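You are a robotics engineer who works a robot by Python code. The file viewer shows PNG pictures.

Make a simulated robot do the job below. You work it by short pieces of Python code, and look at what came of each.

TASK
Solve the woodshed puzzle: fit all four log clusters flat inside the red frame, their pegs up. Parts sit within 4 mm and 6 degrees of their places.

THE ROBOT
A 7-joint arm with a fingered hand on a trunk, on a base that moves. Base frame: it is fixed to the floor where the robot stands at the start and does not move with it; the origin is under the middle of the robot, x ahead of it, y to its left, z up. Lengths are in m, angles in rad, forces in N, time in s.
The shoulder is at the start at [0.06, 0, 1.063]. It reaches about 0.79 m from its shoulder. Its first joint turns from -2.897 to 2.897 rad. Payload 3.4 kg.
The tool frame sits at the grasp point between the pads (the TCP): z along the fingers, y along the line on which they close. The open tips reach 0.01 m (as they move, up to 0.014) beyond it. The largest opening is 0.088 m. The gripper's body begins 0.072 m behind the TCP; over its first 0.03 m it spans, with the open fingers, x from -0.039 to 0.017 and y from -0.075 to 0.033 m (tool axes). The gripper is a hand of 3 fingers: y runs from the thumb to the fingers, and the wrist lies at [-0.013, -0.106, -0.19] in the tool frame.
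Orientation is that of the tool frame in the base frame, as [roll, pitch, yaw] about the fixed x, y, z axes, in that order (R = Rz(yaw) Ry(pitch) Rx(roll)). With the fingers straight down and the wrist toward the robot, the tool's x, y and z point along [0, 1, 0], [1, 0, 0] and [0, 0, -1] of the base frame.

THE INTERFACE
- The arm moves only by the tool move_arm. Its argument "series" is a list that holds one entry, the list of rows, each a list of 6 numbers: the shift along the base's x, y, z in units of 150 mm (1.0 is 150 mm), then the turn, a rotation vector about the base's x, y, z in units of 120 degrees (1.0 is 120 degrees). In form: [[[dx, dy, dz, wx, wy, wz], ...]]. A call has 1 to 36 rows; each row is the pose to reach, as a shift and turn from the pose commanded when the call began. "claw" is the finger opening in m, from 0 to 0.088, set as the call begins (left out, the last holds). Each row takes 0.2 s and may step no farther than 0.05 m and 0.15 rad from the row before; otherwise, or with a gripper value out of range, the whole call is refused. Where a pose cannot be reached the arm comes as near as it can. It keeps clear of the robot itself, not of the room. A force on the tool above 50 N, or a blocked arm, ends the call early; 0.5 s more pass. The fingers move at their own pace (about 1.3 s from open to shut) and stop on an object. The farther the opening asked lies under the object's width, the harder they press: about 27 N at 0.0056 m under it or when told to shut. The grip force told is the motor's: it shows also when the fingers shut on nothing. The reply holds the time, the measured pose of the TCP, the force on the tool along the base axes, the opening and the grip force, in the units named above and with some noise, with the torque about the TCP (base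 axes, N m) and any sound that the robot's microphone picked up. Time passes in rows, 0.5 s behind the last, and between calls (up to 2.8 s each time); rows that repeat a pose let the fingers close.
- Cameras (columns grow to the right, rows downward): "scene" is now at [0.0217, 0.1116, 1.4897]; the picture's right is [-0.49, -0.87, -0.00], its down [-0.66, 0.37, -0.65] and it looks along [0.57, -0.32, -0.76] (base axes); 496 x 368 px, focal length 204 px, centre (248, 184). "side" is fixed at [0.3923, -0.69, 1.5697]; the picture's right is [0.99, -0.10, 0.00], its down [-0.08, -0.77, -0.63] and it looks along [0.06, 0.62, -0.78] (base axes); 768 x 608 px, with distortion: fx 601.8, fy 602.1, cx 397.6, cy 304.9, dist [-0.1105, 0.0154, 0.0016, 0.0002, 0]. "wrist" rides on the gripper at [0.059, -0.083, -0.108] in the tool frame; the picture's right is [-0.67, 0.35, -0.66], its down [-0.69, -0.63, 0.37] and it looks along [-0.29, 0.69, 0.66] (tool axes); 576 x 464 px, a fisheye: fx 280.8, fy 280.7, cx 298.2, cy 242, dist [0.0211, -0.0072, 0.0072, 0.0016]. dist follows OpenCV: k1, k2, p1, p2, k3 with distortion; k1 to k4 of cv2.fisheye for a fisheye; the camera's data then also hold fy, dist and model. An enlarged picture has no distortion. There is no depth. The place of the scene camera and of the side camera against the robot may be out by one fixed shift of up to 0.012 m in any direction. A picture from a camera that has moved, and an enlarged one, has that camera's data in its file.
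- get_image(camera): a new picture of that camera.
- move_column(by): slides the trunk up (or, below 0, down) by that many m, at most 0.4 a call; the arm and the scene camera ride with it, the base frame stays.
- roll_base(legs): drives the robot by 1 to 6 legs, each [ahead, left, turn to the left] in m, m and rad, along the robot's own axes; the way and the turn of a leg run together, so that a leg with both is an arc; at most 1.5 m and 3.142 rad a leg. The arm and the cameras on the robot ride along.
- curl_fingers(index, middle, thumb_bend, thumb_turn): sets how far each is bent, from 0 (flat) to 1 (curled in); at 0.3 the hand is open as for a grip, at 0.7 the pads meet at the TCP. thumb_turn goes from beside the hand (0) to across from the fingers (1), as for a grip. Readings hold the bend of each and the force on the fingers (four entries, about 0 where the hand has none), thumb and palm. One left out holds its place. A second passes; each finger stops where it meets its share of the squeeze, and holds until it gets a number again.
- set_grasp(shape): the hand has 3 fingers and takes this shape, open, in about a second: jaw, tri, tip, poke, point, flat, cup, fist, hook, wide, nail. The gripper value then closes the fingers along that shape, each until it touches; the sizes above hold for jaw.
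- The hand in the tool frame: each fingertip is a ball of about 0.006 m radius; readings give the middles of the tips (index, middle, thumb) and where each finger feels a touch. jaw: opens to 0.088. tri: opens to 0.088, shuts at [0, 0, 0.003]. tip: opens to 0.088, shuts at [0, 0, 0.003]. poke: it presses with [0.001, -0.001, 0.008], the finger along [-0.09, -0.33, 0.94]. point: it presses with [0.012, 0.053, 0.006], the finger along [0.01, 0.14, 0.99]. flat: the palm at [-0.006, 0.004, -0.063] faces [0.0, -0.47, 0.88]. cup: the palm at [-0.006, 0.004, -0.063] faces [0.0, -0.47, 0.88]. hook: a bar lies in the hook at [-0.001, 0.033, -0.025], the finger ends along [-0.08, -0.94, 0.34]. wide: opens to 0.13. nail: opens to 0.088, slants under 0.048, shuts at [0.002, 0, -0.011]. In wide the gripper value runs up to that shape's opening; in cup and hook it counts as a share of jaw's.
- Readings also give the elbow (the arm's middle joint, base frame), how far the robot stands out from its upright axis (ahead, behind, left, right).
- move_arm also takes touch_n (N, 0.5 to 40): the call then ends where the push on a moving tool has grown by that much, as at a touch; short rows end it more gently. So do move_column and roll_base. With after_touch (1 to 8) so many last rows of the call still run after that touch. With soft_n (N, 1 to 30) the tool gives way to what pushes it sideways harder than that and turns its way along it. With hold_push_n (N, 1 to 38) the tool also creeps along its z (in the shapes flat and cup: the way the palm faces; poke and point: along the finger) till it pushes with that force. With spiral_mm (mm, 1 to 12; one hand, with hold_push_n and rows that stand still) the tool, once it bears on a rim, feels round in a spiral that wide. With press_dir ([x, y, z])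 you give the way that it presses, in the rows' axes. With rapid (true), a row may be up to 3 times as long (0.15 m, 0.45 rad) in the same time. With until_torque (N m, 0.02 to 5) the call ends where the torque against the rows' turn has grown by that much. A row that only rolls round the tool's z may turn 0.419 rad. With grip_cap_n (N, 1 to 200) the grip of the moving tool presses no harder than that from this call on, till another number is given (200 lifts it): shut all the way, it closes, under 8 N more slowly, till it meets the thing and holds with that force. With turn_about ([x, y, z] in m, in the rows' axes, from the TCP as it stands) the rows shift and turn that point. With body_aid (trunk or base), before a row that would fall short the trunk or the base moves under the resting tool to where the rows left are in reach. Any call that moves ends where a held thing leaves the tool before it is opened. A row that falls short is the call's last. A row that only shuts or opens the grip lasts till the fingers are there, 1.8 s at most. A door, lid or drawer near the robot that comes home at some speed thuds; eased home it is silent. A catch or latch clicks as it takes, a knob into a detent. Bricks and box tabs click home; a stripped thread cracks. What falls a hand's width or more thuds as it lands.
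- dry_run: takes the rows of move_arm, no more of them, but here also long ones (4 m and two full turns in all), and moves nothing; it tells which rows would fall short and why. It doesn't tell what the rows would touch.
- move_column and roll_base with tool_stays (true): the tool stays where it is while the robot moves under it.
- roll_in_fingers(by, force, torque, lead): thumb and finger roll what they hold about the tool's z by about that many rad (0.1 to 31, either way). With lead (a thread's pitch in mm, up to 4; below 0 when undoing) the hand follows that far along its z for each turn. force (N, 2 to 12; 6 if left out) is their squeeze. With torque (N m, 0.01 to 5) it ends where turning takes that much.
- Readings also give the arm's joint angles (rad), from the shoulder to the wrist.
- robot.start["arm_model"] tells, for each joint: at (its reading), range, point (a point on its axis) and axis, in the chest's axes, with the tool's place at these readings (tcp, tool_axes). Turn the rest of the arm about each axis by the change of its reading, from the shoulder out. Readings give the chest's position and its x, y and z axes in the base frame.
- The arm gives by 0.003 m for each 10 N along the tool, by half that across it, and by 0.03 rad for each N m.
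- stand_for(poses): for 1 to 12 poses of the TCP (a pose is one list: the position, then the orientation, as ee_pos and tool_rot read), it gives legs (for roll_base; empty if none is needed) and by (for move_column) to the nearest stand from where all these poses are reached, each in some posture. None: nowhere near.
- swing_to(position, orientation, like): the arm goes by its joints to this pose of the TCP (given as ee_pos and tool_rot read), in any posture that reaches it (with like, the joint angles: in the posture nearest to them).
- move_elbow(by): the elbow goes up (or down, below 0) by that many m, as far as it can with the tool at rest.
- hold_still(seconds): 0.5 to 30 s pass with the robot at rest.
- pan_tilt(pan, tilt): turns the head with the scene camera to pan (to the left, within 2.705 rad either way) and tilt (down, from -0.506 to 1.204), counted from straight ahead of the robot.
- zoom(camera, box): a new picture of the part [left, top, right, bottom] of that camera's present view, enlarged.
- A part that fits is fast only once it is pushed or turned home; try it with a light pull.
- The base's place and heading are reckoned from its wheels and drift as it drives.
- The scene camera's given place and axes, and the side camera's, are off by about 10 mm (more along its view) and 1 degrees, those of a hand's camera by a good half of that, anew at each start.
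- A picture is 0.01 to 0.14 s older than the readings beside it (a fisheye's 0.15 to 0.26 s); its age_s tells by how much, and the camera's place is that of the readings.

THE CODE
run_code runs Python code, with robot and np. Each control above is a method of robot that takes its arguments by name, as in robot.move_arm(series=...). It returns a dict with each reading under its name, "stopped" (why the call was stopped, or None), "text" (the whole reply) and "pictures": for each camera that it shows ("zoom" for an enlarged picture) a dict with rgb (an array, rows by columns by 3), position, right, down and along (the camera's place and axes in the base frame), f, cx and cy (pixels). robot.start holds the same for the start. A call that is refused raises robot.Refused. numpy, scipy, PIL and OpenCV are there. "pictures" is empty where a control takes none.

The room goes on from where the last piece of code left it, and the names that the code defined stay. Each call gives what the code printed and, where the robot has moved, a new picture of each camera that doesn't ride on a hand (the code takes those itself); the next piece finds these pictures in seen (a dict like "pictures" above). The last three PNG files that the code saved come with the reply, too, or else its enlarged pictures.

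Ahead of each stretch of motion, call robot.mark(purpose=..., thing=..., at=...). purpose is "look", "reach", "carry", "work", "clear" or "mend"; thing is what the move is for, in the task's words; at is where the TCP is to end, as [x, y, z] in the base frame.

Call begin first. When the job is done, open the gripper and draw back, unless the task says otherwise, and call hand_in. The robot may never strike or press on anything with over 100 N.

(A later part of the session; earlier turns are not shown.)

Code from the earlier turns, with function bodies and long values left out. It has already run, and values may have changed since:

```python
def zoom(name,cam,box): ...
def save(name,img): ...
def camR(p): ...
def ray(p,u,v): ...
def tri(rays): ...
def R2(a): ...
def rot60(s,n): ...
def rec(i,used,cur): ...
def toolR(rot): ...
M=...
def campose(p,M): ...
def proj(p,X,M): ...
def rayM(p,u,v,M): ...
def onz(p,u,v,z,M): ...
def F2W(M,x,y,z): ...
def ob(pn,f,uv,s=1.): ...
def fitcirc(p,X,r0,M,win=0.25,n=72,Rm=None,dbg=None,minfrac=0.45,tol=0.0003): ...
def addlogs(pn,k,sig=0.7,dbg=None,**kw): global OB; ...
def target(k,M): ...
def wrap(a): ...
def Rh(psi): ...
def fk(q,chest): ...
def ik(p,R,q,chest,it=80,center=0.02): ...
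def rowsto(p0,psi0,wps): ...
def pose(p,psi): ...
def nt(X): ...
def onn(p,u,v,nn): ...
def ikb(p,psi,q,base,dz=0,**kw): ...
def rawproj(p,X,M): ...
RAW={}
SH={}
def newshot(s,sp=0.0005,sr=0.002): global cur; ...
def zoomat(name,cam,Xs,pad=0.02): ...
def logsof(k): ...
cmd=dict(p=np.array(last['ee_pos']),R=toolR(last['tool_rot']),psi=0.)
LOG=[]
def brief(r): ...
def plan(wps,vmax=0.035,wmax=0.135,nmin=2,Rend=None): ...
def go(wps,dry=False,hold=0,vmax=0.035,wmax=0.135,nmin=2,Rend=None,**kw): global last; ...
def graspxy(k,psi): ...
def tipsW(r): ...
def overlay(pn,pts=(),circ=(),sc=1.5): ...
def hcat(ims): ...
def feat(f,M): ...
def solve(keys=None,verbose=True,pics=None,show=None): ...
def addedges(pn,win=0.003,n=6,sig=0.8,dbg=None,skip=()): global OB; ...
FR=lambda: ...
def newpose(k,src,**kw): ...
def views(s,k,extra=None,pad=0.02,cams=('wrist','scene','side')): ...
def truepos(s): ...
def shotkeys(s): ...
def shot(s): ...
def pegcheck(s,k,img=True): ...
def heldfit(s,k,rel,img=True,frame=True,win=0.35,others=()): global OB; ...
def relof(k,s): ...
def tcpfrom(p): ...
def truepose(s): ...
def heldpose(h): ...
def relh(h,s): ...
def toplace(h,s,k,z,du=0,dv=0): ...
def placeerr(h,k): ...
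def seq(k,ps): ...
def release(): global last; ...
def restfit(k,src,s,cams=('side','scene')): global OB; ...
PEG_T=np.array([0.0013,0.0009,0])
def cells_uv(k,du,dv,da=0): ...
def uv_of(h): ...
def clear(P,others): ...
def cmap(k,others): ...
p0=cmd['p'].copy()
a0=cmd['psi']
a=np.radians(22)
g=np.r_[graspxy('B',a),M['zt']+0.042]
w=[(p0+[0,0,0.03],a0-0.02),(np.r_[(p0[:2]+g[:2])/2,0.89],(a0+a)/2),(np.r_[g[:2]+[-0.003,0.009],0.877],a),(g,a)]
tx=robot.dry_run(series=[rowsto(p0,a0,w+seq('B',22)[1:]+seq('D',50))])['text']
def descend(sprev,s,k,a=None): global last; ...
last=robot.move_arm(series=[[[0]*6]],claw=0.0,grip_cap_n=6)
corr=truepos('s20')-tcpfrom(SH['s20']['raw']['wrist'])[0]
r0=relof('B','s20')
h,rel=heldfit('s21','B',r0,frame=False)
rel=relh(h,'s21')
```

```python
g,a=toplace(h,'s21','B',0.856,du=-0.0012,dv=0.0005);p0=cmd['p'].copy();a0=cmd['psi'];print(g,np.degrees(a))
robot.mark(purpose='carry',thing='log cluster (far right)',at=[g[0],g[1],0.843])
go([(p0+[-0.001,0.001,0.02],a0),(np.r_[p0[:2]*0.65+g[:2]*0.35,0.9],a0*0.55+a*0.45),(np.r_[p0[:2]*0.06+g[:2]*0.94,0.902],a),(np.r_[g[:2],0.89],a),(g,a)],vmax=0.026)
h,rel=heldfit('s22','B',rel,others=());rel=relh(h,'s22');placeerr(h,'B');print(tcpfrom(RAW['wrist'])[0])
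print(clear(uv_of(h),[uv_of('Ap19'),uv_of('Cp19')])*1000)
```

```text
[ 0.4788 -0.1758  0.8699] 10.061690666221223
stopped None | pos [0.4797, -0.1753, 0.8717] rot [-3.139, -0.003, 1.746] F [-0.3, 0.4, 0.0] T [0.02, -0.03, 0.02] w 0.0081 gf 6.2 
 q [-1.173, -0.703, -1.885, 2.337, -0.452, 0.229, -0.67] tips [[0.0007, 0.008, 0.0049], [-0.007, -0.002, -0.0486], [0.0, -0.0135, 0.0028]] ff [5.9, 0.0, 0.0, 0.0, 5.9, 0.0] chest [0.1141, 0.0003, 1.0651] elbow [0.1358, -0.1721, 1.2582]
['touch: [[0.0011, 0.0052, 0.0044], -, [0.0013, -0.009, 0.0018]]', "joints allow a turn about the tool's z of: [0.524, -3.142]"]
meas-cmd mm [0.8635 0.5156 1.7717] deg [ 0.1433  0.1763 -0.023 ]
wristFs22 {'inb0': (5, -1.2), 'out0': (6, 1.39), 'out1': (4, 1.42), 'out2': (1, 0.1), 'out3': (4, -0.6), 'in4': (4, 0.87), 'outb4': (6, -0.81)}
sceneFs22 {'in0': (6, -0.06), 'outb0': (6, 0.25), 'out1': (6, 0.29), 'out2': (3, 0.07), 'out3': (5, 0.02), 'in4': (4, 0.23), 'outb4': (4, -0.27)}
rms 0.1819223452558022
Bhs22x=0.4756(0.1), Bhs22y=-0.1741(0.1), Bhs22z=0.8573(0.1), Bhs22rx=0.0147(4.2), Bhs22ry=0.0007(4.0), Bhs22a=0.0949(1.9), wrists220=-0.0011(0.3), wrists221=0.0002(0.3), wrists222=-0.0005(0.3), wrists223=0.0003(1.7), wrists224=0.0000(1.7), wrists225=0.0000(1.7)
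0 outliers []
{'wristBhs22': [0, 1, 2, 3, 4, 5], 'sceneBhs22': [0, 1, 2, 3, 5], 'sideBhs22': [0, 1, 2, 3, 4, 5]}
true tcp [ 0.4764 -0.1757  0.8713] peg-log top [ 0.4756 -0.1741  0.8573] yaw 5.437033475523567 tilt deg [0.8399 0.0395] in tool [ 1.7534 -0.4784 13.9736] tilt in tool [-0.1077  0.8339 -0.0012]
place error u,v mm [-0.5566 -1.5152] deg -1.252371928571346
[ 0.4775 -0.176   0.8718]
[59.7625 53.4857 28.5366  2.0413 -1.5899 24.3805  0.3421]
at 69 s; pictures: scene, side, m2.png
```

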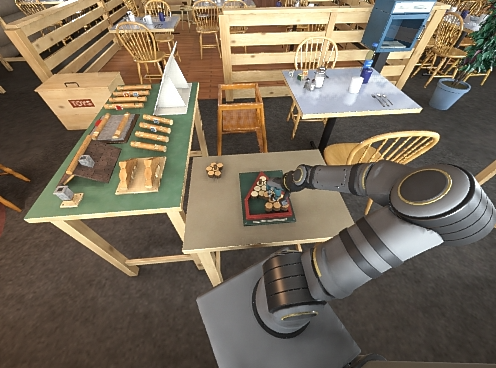

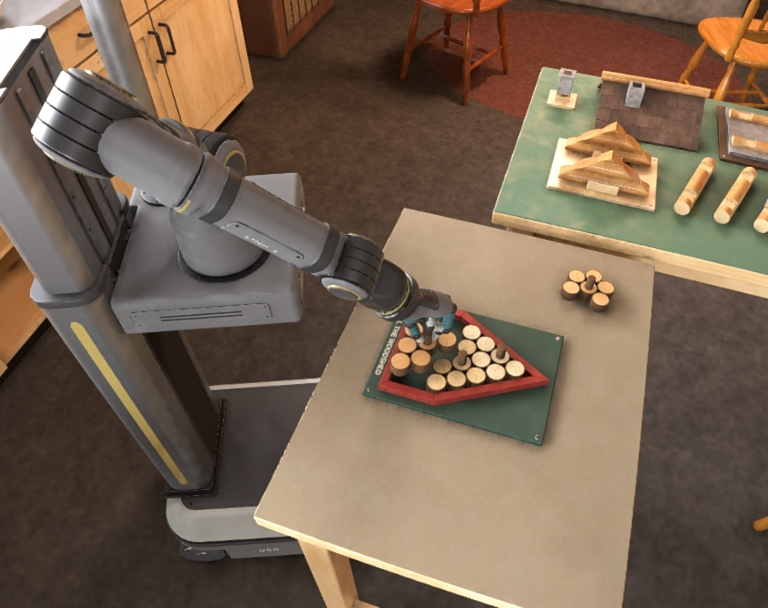

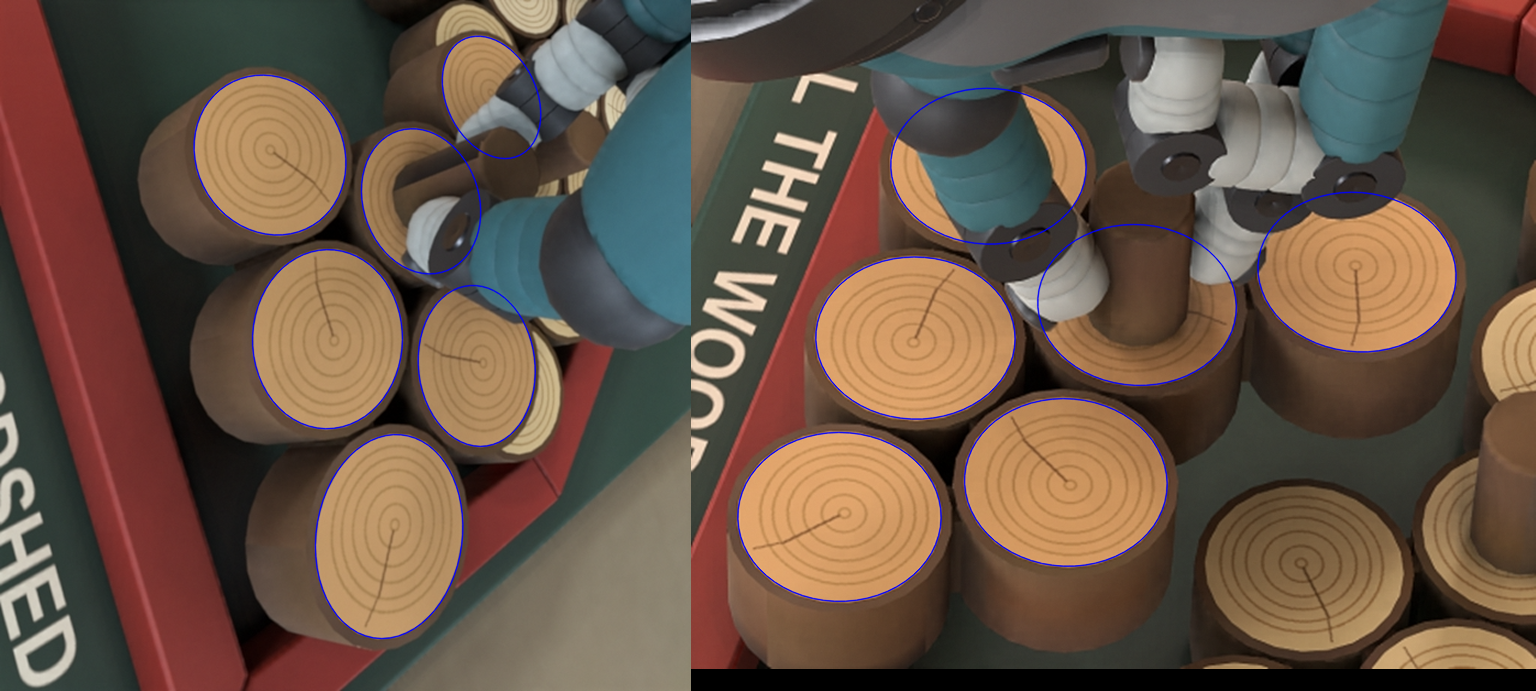

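```python
def step(sprev,s,k,z,du,dv,others,via=None,**kw):
    global h,rel,corr
    g,a=toplace(h,sprev,k,z,du=du,dv=dv)
    w=[(g,a)] if via is None else [(toplace(h,sprev,k,via[0],du=via[1],dv=via[2])[0],a),(g,a)]
    go(w,**kw)
    if last['stopped']: cmd['R']=LOG[-1][0]['R']
    corr=truepos(sprev)-tcpfrom(SH[sprev]['raw']['wrist'])[0]
    h,rel=heldfit(s,k,rel);rel=relh(h,s);placeerr(h,k)
    print('clear',clear(uv_of(h),[uv_of(o) for o in others])*1000)
step('s22','s23','B',0.8515,-0.0012,0.0005,['Ap19','Cp19'],vmax=0.003)
```

```text
stopped None | pos [0.4813, -0.1779, 0.8655] rot [3.141, -0.003, 1.766] F [0.4, 0.9, -1.2] T [0.03, 0.0, 0.0] w 0.0081 gf 5.2 
 q [-1.204, -0.73, -1.916, 2.316, -0.469, 0.232, -0.686] tips [[0.0007, 0.008, 0.0049], [-0.007, -0.002, -0.0486], [0.0, -0.0135, 0.0028]] ff [6.0, 0.0, 0.0, 0.1, 5.8, 0.0] chest [0.1141, 0.0003, 1.0651] elbow [0.1379, -0.1817, 1.2493]
['touch: [[0.0019, 0.005, 0.0038], -, [0.0003, -0.0086, 0.0021]]', "joints allow a turn about the tool's z of: [0.698, -3.142]"]
meas-cmd mm [ 2.7228 -1.994   0.0285] deg [ 0.1752  0.0002 -0.1298]
wristFs23 {'inb0': (5, 1.12), 'out0': (6, -1.18), 'out1': (4, -1.42), 'out2': (1, -0.99), 'out3': (5, -0.54), 'in4': (3, -0.86), 'outb4': (6, 0.79)}
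sceneFs23 {'in0': (5, -0.14), 'outb0': (6, 0.29), 'inb1': (1, -0.29), 'out1': (6, 0.29), 'out2': (3, 0.07), 'out3': (5, -0.03), 'in4': (4, 0.16), 'outb4': (4, -0.27)}
rms 0.23029125111229246
Bhs23x=0.4789(0.1), Bhs23y=-0.1763(0.1), Bhs23z=0.8521(0.1), Bhs23rx=0.0174(4.2), Bhs23ry=-0.0008(4.1), Bhs23a=0.1142(1.9), wrists230=-0.0012(0.3), wrists231=0.0004(0.4), wrists232=0.0009(0.3), wrists233=0.0005(1.7), wrists234=-0.0018(1.9), wrists235=-0.0009(1.8)
0 outliers []
{'wristBhs23': [0, 1, 2, 3, 4, 5], 'sceneBhs23': [0, 1, 2, 3, 5], 'sideBhs23': [0, 1, 2, 3, 4, 5]}
true tcp [ 0.4797 -0.178   0.8661] peg-log top [ 0.4789 -0.1763  0.8521] yaw 6.544685560612049 tilt deg [ 0.9949 -0.0448] in tool [ 1.8449 -0.5525 13.9091] tilt in tool [-0.2352  0.9678  0.0015]
place error u,v mm [0.2084 2.3218] deg -0.14471984348287198
clear [61.0268 51.9302 25.6568  0.7656  3.1101 22.2874 -0.5564]
at 71 s; pictures: scene, side, m2.png
```

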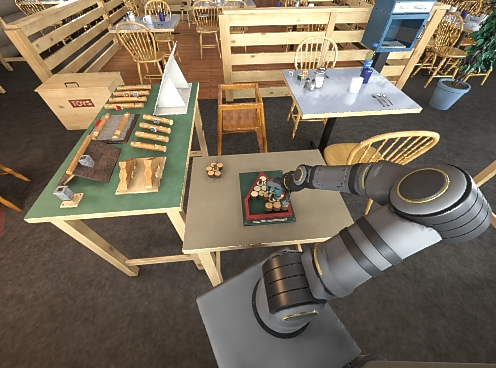

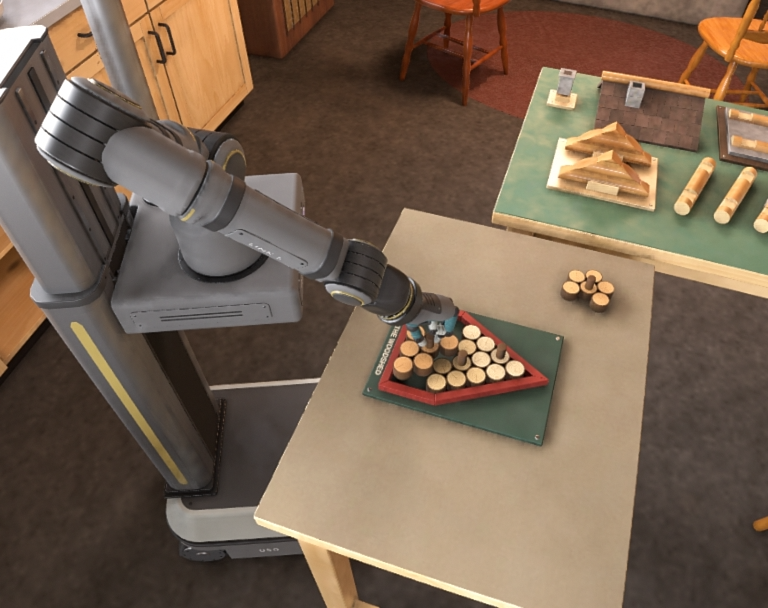

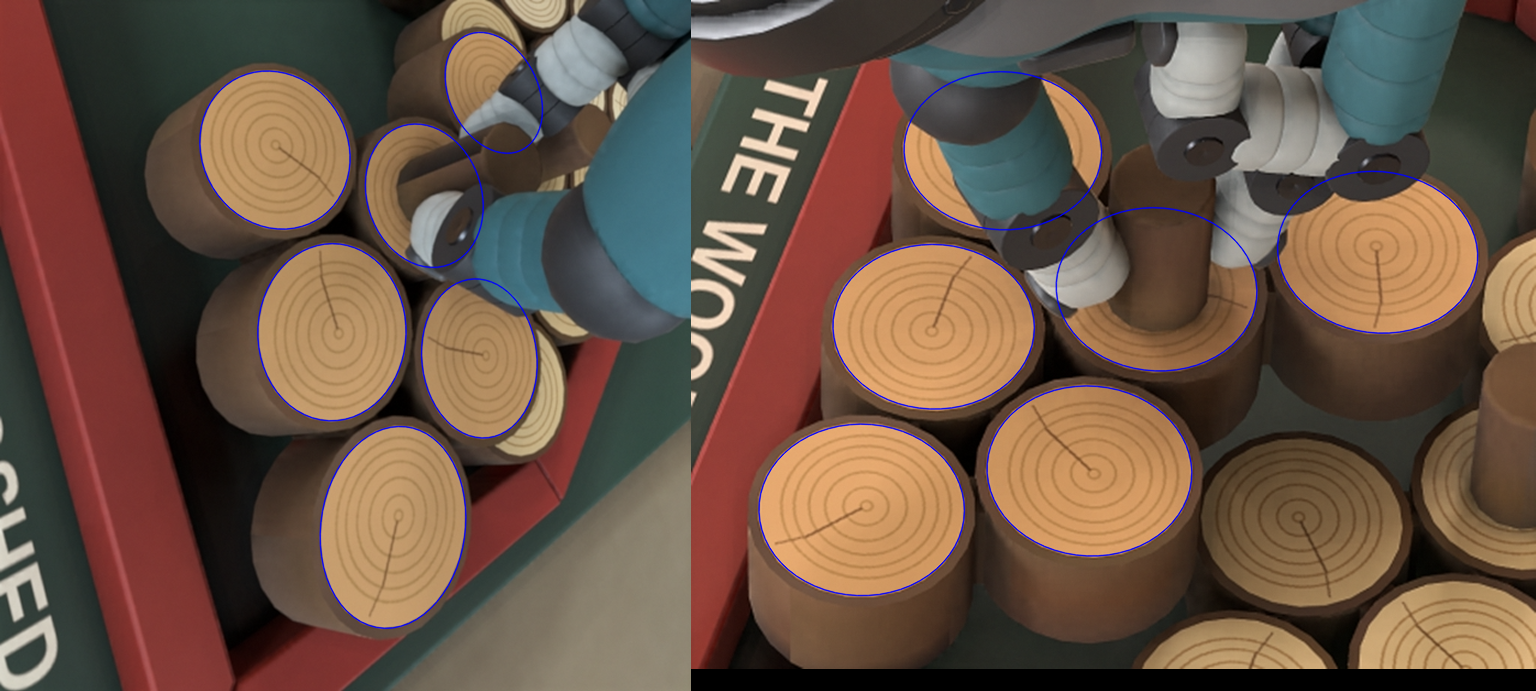

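```python
step('s23','s24','B',0.844,-0.0008,0.0008,['Ap19','Cp19'],via=(0.850,-0.0007,0.0009),vmax=0.002,touch_n=2)
```

```text
stopped None | pos [0.4816, -0.1753, 0.8579] rot [-3.141, -0.003, 1.766] F [0.3, -0.1, -0.7] T [0.0, -0.02, 0.03] w 0.0081 gf 5.9 
 q [-1.234, -0.735, -1.957, 2.323, -0.48, 0.201, -0.684] tips [[0.0007, 0.008, 0.0049], [-0.007, -0.002, -0.0486], [0.0, -0.0135, 0.0028]] ff [5.8, 0.0, 0.0, 0.1, 5.8, 0.1] chest [0.1142, 0.0003, 1.0651] elbow [0.1422, -0.1827, 1.2502]
['touch: [[0.0011, 0.0057, 0.0041], -, [0.0009, -0.0089, 0.0019]]', "joints allow a turn about the tool's z of: [0.698, -3.142]"]
meas-cmd mm [ 2.8603  1.1809 -0.008 ] deg [ 0.1619  0.067  -0.2744]
wristFs24 {'inb0': (6, -0.73), 'out0': (1, 0.64), 'out1': (4, 0.54), 'out2': (1, -1.06), 'out3': (6, -1.61), 'in4': (3, 0.17), 'outb4': (6, -0.38)}
sceneFs24 {'in0': (6, -0.1), 'outb0': (6, 0.25), 'inb1': (1, -0.29), 'out1': (6, 0.32), 'out2': (2, 0.18), 'out3': (5, 0.05), 'in4': (3, 0.19), 'outb4': (4, -0.31)}
rms 0.25790177773068707
Bhs24x=0.4780(0.1), Bhs24y=-0.1739(0.1), Bhs24z=0.8438(0.1), Bhs24rx=0.0170(4.3), Bhs24ry=-0.0003(4.2), Bhs24a=0.1149(1.9), wrists240=-0.0020(0.3), wrists241=-0.0005(0.4), wrists242=0.0016(0.3), wrists243=-0.0001(1.9), wrists244=-0.0000(1.9), wrists245=-0.0016(1.8)
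0 outliers []
{'wristBhs24': [0, 1, 2, 3, 4, 5], 'sceneBhs24': [0, 1, 2, 3], 'sideBhs24': [0, 1, 2, 3, 4, 5]}
true tcp [ 0.4787 -0.1754  0.8579] peg-log top [ 0.478  -0.1739  0.8438] yaw 6.584162134639998 tilt deg [ 0.9741 -0.0161] in tool [ 1.7069 -0.4151 14.1005] tilt in tool [-0.2046  0.9526 -0.0001]
place error u,v mm [-1.6807  0.5717] deg -0.10524326945490069
clear [59.1555 51.1619 28.1579  2.6363  1.3909 22.0271  0.9921]
at 73 s; pictures: scene, side, m2.png
```

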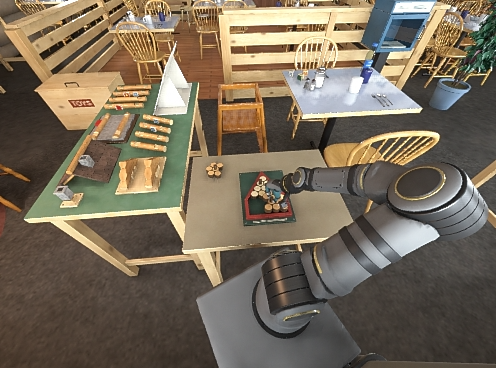

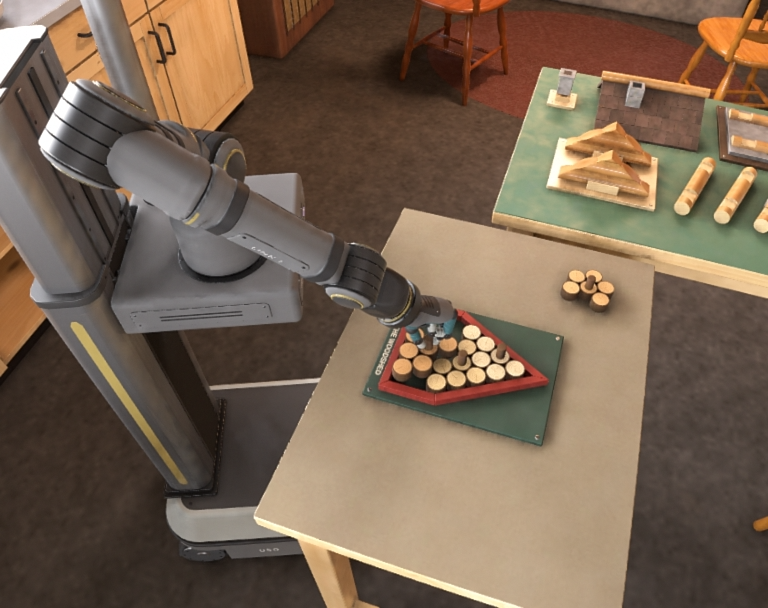

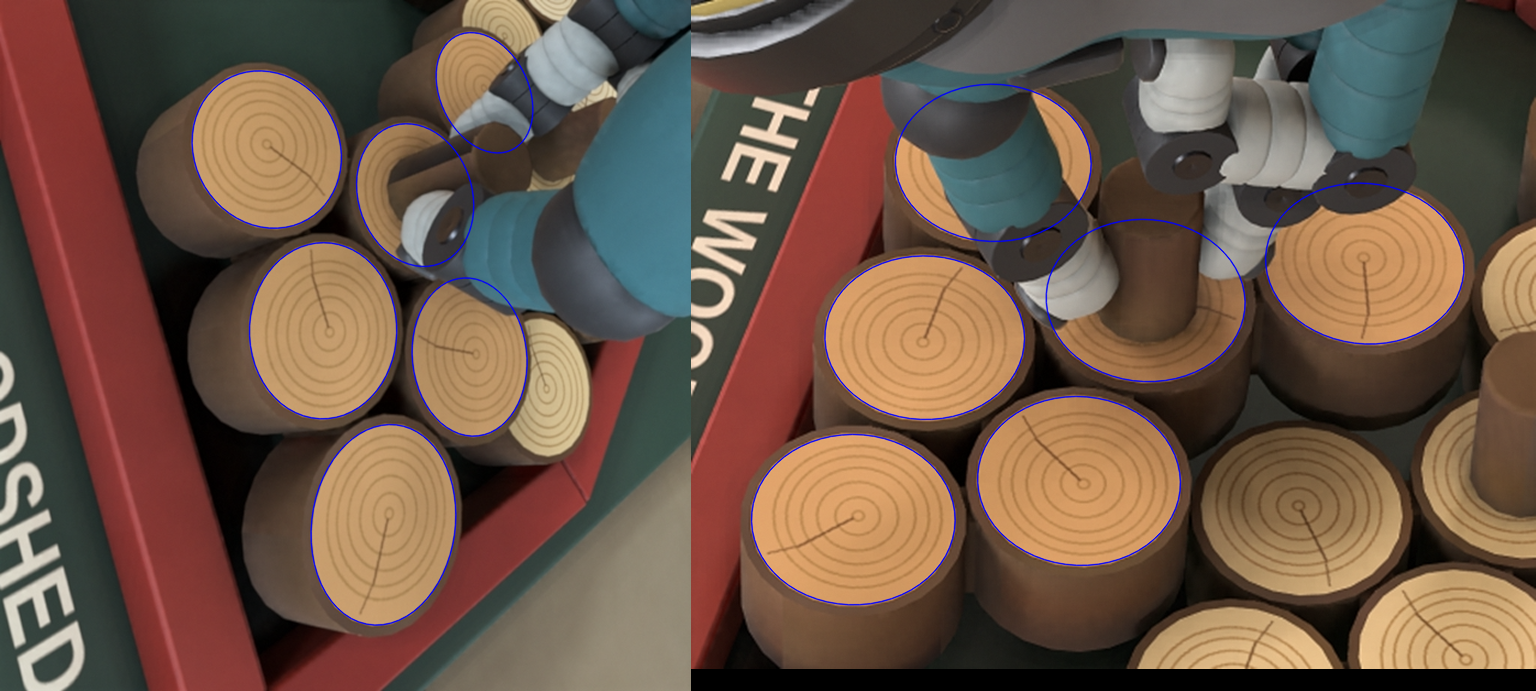

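```python
step('s24','s25','B',0.8293,0.0001,0.0001,['Ap19','Cp19'],via=(0.836,-0.0014,0.0006),vmax=0.003,touch_n=3)
```

```text
stopped None | pos [0.4785, -0.176, 0.8435] rot [-3.141, -0.001, 1.776] F [0.0, 0.9, 0.8] T [-0.01, -0.02, -0.03] w 0.008 gf 6.1 
 q [-1.274, -0.768, -2.019, 2.314, -0.508, 0.173, -0.7] tips [[0.0007, 0.008, 0.0049], [-0.007, -0.002, -0.0486], [0.0, -0.0135, 0.0028]] ff [6.0, 0.0, 0.0, 0.0, 6.1, 0.0] chest [0.1141, 0.0004, 1.0651] elbow [0.1466, -0.1919, 1.2425]
['touch: [[0.0009, 0.0052, 0.0039], -, [0.0006, -0.0094, 0.0021]]', "joints allow a turn about the tool's z of: [0.698, -3.142]"]
meas-cmd mm [0.8961 0.8938 0.0987] deg [0.0493 0.0448 0.1933]
wristFs25 {'inb0': (6, 1.38), 'inb1': (1, 0.66), 'out1': (4, -0.26), 'out3': (5, 2.75), 'in4': (2, 1.11), 'outb4': (6, -1.1)}
sceneFs25 {'in0': (5, -0.14), 'outb0': (6, 0.31), 'inb1': (1, -0.29), 'out1': (6, 0.32), 'out2': (3, 0.08), 'out3': (5, 0.08), 'in4': (2, 0.32), 'outb4': (4, -0.34)}
rms 0.25286007380526687
Bhs25x=0.4765(0.1), Bhs25y=-0.1755(0.1), Bhs25z=0.8293(0.1), Bhs25rx=0.0014(4.3), Bhs25ry=0.0001(4.2), Bhs25a=0.1231(1.9), wrists250=-0.0019(0.3), wrists251=0.0012(0.4), wrists252=0.0005(0.3), wrists253=0.0018(2.3), wrists254=-0.0004(2.0), wrists255=0.0011(2.0)
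0 outliers []
{'wristBhs25': [0, 1, 2, 3, 4, 5], 'sceneBhs25': [0, 1, 2, 3], 'sideBhs25': [0, 1, 2, 3, 4, 5]}
true tcp [ 0.4773 -0.1771  0.8431] peg-log top [ 0.4765 -0.1755  0.8293] yaw 7.052406424812066 tilt deg [0.0796 0.0078] in tool [ 1.7175 -0.452  13.7503] tilt in tool [-0.0083  0.0796  0.0001]
place error u,v mm [ 0.4278 -0.121 ] deg 0.3630010207171528
clear [61.1442 53.2115 26.4002  0.3122  0.6881 24.067   0.023 ]
at 75 s; pictures: scene, side, m2.png
```

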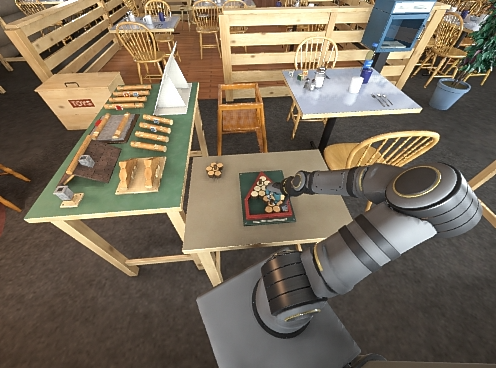

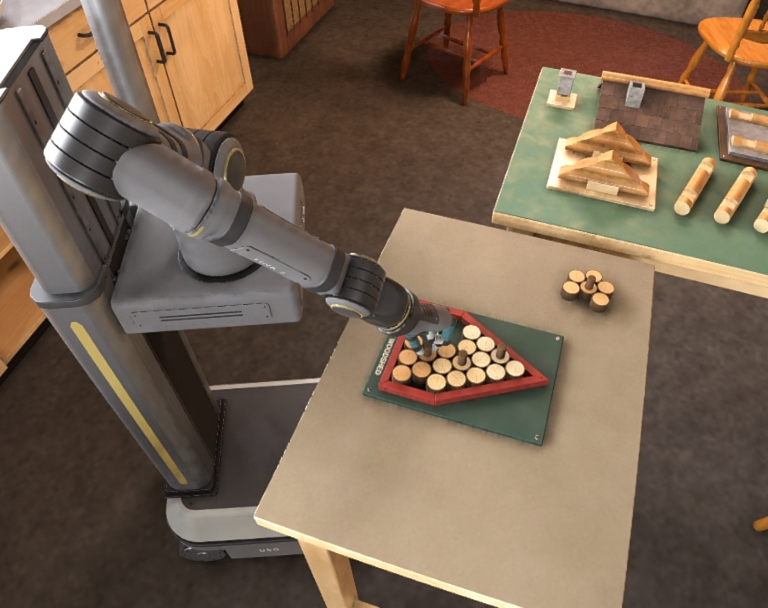

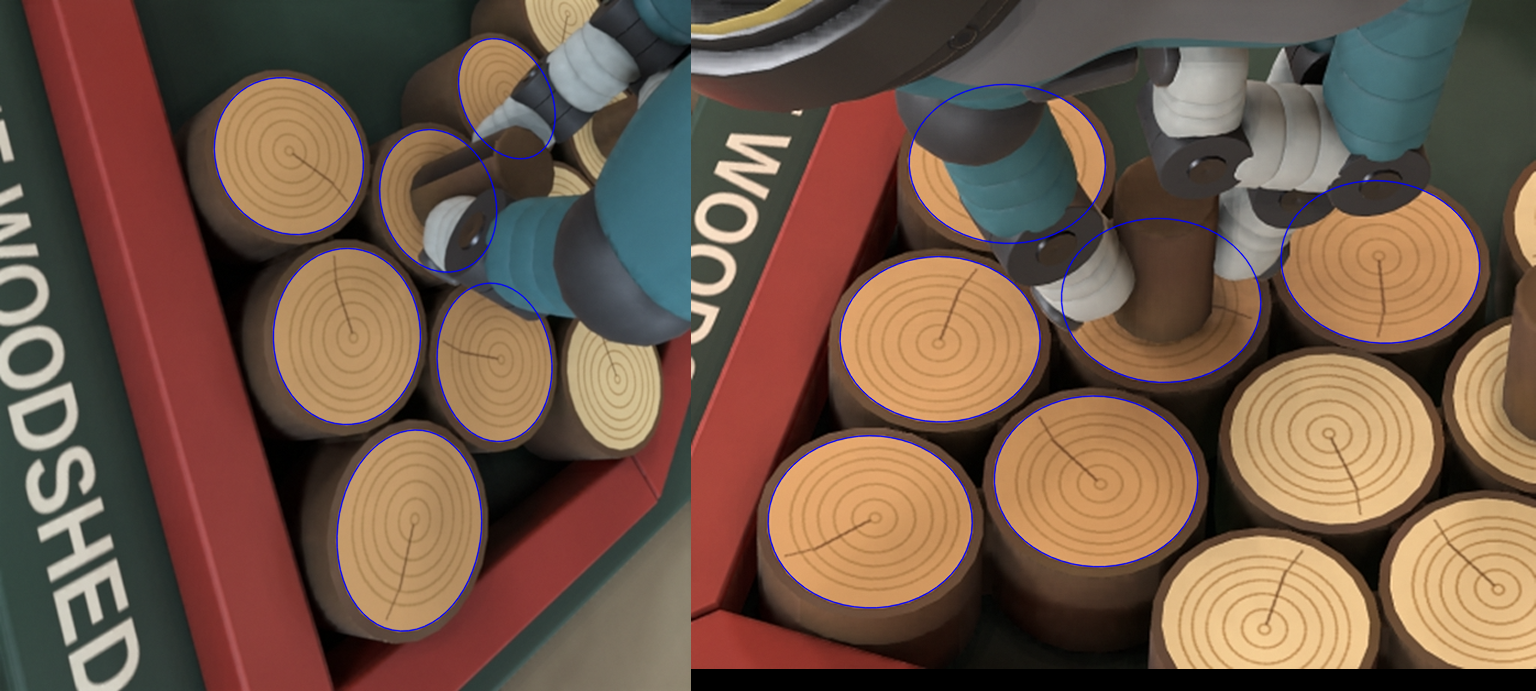

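```python
cmd['p']=truepos('s25');p0=cmd['p'].copy();a0=cmd['psi']
a=np.radians(45);g=np.r_[graspxy('D',a),M['zt']+0.042]
w=[(p0+[0,0,0.03],a0+0.02),(np.r_[(p0[:2]+g[:2])/2,0.895],(a0+a)/2),(np.r_[g[:2]+[-0.009,-0.003],0.877],a),(g,a)]
tx=robot.dry_run(series=[rowsto(p0,a0,w+seq('D',45)[1:])])['text'];print(tx)
if tx.startswith('every'):
    robot.mark(purpose='clear',thing='log cluster (far right)',at=(p0+[0,0,0.03]).tolist())
    release()
    robot.mark(purpose='reach',thing='log cluster (far left)',at=g.tolist())
    go(w)
    e=pegcheck('s26','D');print(tcpfrom(RAW['wrist'])[0])
    restfit('Ap26','Ap19','s26');restfit('Cp26','Cp19','s26');restfit('Bp26','Bhs25','s26')
    OT=['Ap26','Bp26','Cp26'];cmap('D',[uv_of(o) for o in OT])
```

```text
every row is in reach
fingertips at the last pose, as now bent (base frame): [[0.499, -0.127, 0.881], [0.498, -0.114, 0.934], [0.51, -0.109, 0.883]]
stopped None | pos [0.4789, -0.1763, 0.8433] rot [-3.141, -0.001, 1.774] F [-1.0, -0.8, -0.8] T [0.01, 0.01, 0.02] w 0.0305 gf 0.0 
 q [-1.276, -0.768, -2.021, 2.313, -0.506, 0.173, -0.7] tips [[0.0, 0.0217, 0.0029], [-0.0072, -0.0023, -0.0388], [0.0, -0.0209, 0.0032]] ff [0.0, 0.0, 0.1, 0.0, 0.1, 0.1] chest [0.1141, 0.0003, 1.0651] elbow [0.1466, -0.1919, 1.2425]
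['mean force: [-0.08, 0.1, 0.35]', "joints allow a turn about the tool's z of: [0.698, -3.142]"]
stopped None | pos [0.7668, -0.0595, 0.8611] rot [-3.137, 0.003, 2.355] F [-0.1, 0.8, 0.4] T [0.01, -0.01, 0.0] w 0.0306 gf 0.0 
 q [-2.457, -1.347, -2.072, 0.888, -0.559, 0.894, -0.934] tips [[0.0, 0.0217, 0.0029], [-0.0072, -0.0023, -0.0388], [0.0, -0.0209, 0.0032]] ff [0.0, 0.0, 0.0, 0.0, 0.0, 0.0] chest [0.1149, 0.0004, 1.0629] elbow [0.3899, -0.1429, 1.1054]
["joints allow a turn about the tool's z of: [0.698, -0.175]"]
meas-cmd mm [ 2.1953  1.4955 -2.2186] deg [-0.3076  0.0647 -0.0688]
wristDs26 D [(0, 13.31, 1.0, [3.6, -0.6]), (1, 13.31, 1.0, [3.7, -0.6]), (2, 13.31, 1.0, [3.5, -0.7]), (3, 13.31, 0.67, [3.6, -0.7]), (5, 13.35, 0.58, [3.7, -0.8])]
sceneDs26 D [(0, 13.25, 0.99, [0.4, -0.2]), (1, 13.26, 1.0, [0.3, -0.2]), (2, 13.27, 1.0, [0.4, -0.2]), (3, 13.26, 0.82, [0.4, -0.3]), (4, 13.24, 0.76, [0.3, -0.2]), (5, 13.25, 0.78, [0.3, -0.2])]
sideDs26 D [(0, 13.23, 0.85, [-0.0, -0.0]), (1, 13.33, 0.47, [-0.1, 0.0]), (2, 13.23, 1.0, [-0.0, 0.0]), (3, 13.23, 0.78, [-0.0, 0.0]), (4, 13.23, 1.0, [0.0, 0.1]), (5, 13.23, 1.0, [0.0, 0.1])]
true [ 0.7643 -0.0597  0.8606] peg in tool [ 0.3042  0.4555 39.2298]
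[ 0.7674 -0.0604  0.8611]
Ap26 {'side': [0, 1, 2, 3, 4, 5], 'scene': [0, 1, 2, 3, 4, 5]} place error u,v mm [-0.0486  1.9435] deg -0.032126957349460354
Cp26 {'side': [0, 1, 2, 3, 4, 5], 'scene': [0, 1, 2]} place error u,v mm [-0.246   1.5481] deg -0.5093124848764986
Bp26 {'side': [0, 1, 2, 3, 4, 5], 'scene': [0, 1, 2]} place error u,v mm [0.5266 0.1385] deg 0.3141768030426842
dv\du [-2.  -1.5 -1.  -0.5  0.   0.5  1.   1.5  2. ]
3.0 [-2.3 -1.8 -1.4 -1.3 -1.6 -1.8 -2.1 -2.4 -2.6]
2.5 [-2.  -1.6 -1.1 -0.9 -1.1 -1.4 -1.7 -1.9 -2.2]
2.0 [-1.8 -1.3 -0.9 -0.5 -0.7 -1.  -1.2 -1.5 -1.7]
1.5 [-1.5 -1.1 -0.6 -0.2 -0.3 -0.6 -0.8 -1.1 -1.3]
1.0 [-1.3 -0.8 -0.4  0.   0.1 -0.1 -0.4 -0.6 -0.9]
0.5 [-1.1 -0.6 -0.1  0.3  0.6  0.3  0.1 -0.4 -0.9]
0.0 [-1.1 -0.6 -0.1  0.4  0.9  0.6  0.1 -0.4 -0.9]
-0.5 [-1.1 -0.6 -0.1  0.4  0.4  0.4  0.1 -0.4 -0.9]
-1.0 [-1.1 -0.6 -0.1 -0.1 -0.1 -0.1 -0.3 -0.6 -0.8]
-1.5 [-1.1 -0.6 -0.6 -0.6 -0.6 -0.6 -0.8 -1.  -1.3]
-2.0 [-1.1 -1.1 -1.1 -1.1 -1.1 -1.1 -1.2 -1.4 -1.7]
-2.5 [-1.6 -1.6 -1.6 -1.6 -1.6 -1.6 -1.6 -1.9 -2.1]
-3.0 [-2.1 -2.1 -2.1 -2.1 -2.1 -2.1 -2.1 -2.3 -2.6]
at 80 s; pictures: scene, side, m2.png
```

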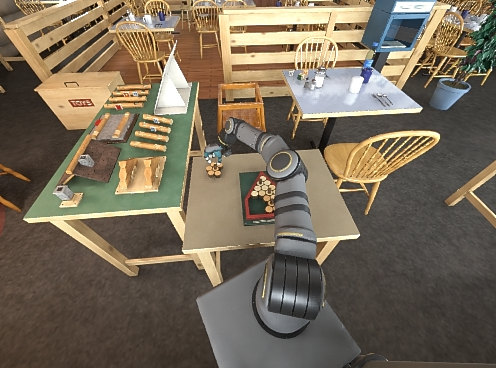

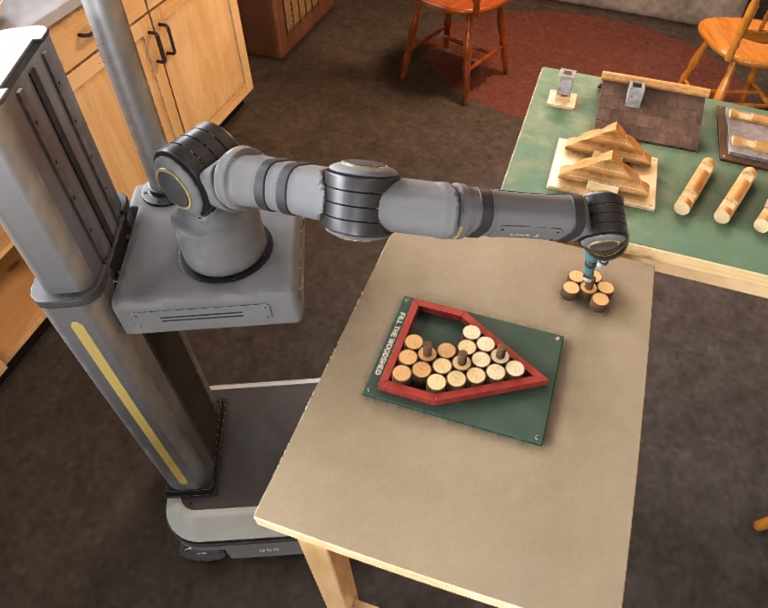

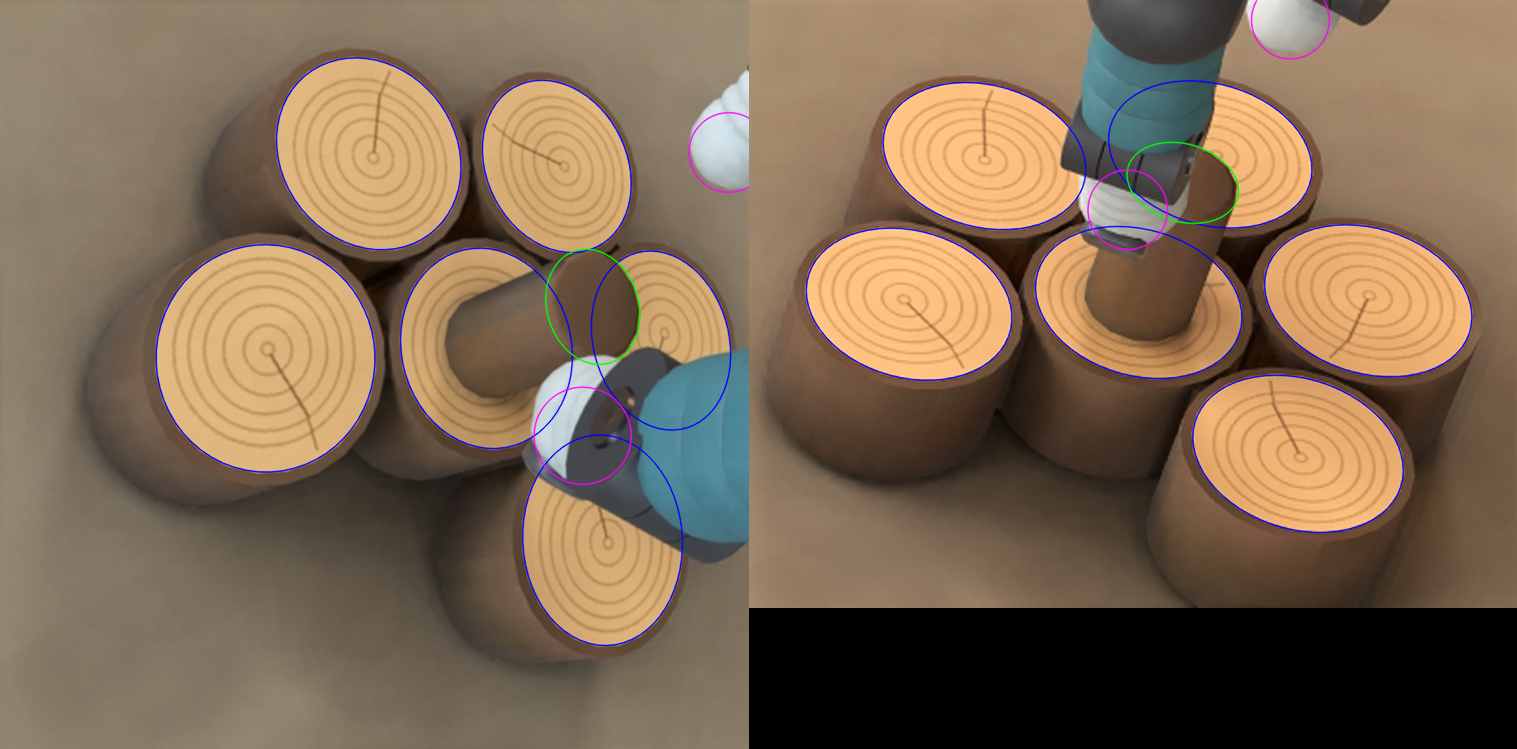

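```python
robot.mark(purpose='reach',thing='log cluster (far left)',at=[M['Dx'],M['Dy'],0.835])
ok=descend('s26','s27','D')
```

```text
stopped None | pos [0.7683, -0.0616, 0.8366] rot [-3.137, 0.003, 2.355] F [0.1, 0.2, -0.3] T [-0.01, 0.01, -0.03] w 0.0306 gf 0.0 
 q [-2.471, -1.401, -2.077, 0.855, -0.569, 0.873, -0.962] tips [[0.0, 0.0217, 0.0029], [-0.0072, -0.0023, -0.0388], [0.0, -0.0209, 0.0032]] ff [0.0, 0.0, 0.1, 0.1, 0.1, 0.1] chest [0.115, 0.0004, 1.0629] elbow [0.3942, -0.1373, 1.09]
["joints allow a turn about the tool's z of: [0.698, -0.175]"]
meas-cmd mm [ 3.6953 -0.6045  1.2814] deg [-0.3076  0.0647 -0.0688]
wristDs27 D [(0, 13.15, 1.0, [3.1, -3.1]), (1, 13.17, 0.78, [2.9, -3.1]), (2, 13.14, 1.0, [3.2, -2.8]), (3, 13.17, 0.53, [3.0, -2.9]), (5, 13.33, 0.46, [2.8, -2.4])]
sceneDs27 D [(0, 13.24, 0.99, [0.4, -0.2]), (1, 13.24, 0.93, [0.3, -0.2]), (2, 13.27, 1.0, [0.4, -0.2]), (3, 13.24, 0.74, [0.3, -0.2]), (4, 13.24, 0.56, [0.2, -0.2]), (5, 13.25, 0.54, [0.3, -0.2])]
sideDs27 D [(0, 13.22, 0.75, [-0.0, -0.0]), (2, 13.23, 1.0, [-0.0, 0.0]), (3, 13.84, 0.56, [-0.5, 0.6]), (4, 13.23, 1.0, [0.0, 0.1]), (5, 13.23, 1.0, [0.0, 0.1])]
true [ 0.7651 -0.0609  0.8386] peg in tool [ 1.5841  0.4974 17.2258]
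NOT CLOSED
at 82 s; pictures: scene, side, m2.png
```

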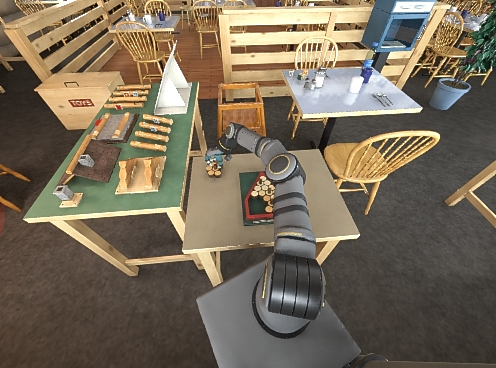

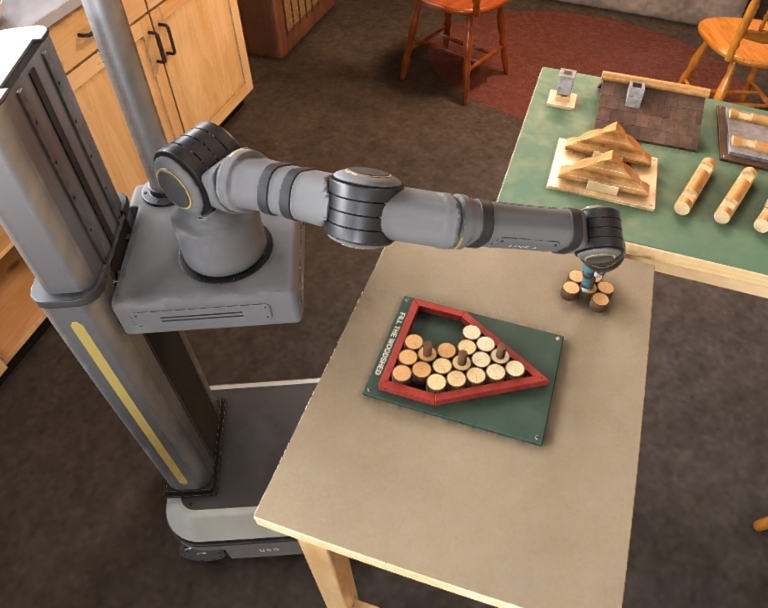

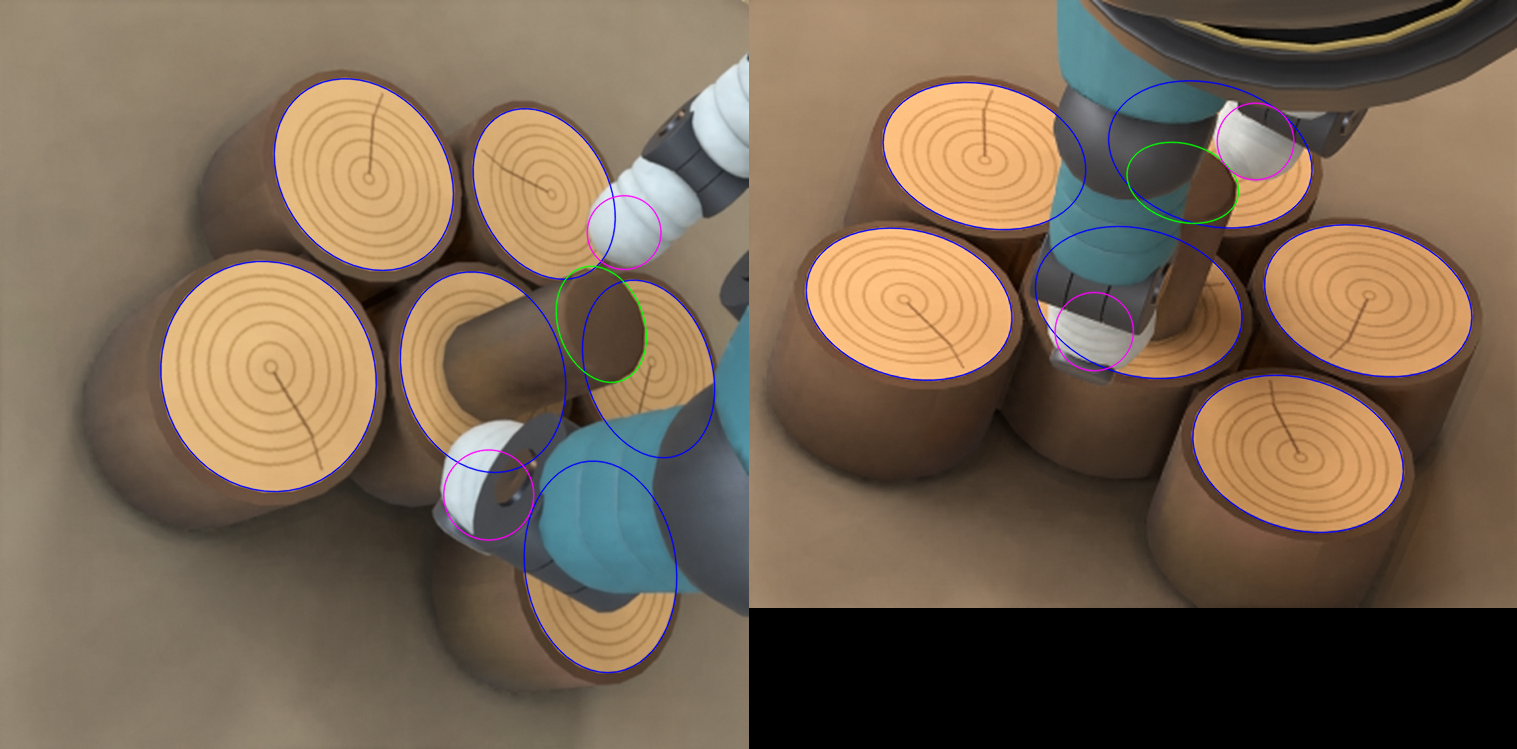

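```python
last=robot.move_arm(series=[[[0]*6]],claw=0.0,grip_cap_n=6);brief(last)
corr=truepos('s27')-tcpfrom(SH['s27']['raw']['wrist'])[0]
h,rel=heldfit('s28','D',relof('D','s27'),frame=False,img=False);rel=relh(h,'s28')
g,a=toplace(h,'s28','D',0.8545,du=0.0001,dv=0.0);p0=cmd['p'].copy();a0=cmd['psi'];print(g,np.degrees(a))
w=[(p0+[-0.002,0,0.02],a0-0.03),(np.r_[p0[:2]*0.55+g[:2]*0.45+[-0.01,0.02],0.9],a0*0.55+a*0.45),(np.r_[p0[:2]*0.05+g[:2]*0.95+[0,0.004],0.895],a+0.1),(np.r_[g[:2],0.884],a),(g,a)]
go(w,dry=True,vmax=0.026)
```

```text
stopped None | pos [0.7683, -0.0613, 0.8365] rot [-3.137, 0.003, 2.355] F [-0.2, -0.4, 0.6] T [-0.02, -0.01, 0.01] w 0.0111 gf 3.3 
 q [-2.471, -1.401, -2.077, 0.855, -0.569, 0.873, -0.962] tips [[-0.0001, 0.0118, 0.0034], [-0.0068, -0.0028, -0.044], [-0.0001, -0.0101, 0.0021]] ff [4.0, 0.0, 0.0, 0.0, 4.2, 0.0] chest [0.1149, 0.0004, 1.0629] elbow [0.3942, -0.1373, 1.09]
['mean force: [-0.03, 0.05, 0.29]', 'touch: [[0.0005, 0.0078, 0.0032], -, [0.0023, -0.0066, 0.0022]]', "joints allow a turn about the tool's z of: [0.698, -0.175]"]
rms 0.5367779545519915
Dhs28x=0.7650(0.4), Dhs28y=-0.0577(0.6), Dhs28z=0.8223(0.7), Dhs28rx=-0.0046(3.6), Dhs28ry=0.0087(3.1), Dhs28a=0.9830(2.2), wrists280=-0.0030(0.5), wrists281=0.0011(0.6), wrists282=-0.0002(0.7), wrists283=0.0007(2.7), wrists284=0.0018(2.8), wrists285=0.0014(2.3)
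0 outliers []
{'wristDhs28': [0, 1, 2, 3, 5], 'sceneDhs28': [0, 1, 2, 3, 5], 'sideDhs28': [0, 2, 3, 4, 5]}
true tcp [ 0.7655 -0.0619  0.8372] peg-log top [ 0.765  -0.0577  0.8223] yaw 56.32259897947777 tilt deg [-0.2658  0.5008] in tool [ 3.4639  2.6459 14.8868] tilt in tool [ 0.5418  0.167  -0.0025]
[ 0.4992 -0.1161  0.8694] -124.63319357538286
26 every row is in reach
fingertips at the last pose, as now bent (base frame): [[0.494, -0.126, 0.867], [0.497, -0.11, 0.914], [0.507, -0.108, 0.868]]
at 84 s; pictures: scene, side, 337_zoom.png, 338_zoom.png, 339_zoom.png
```

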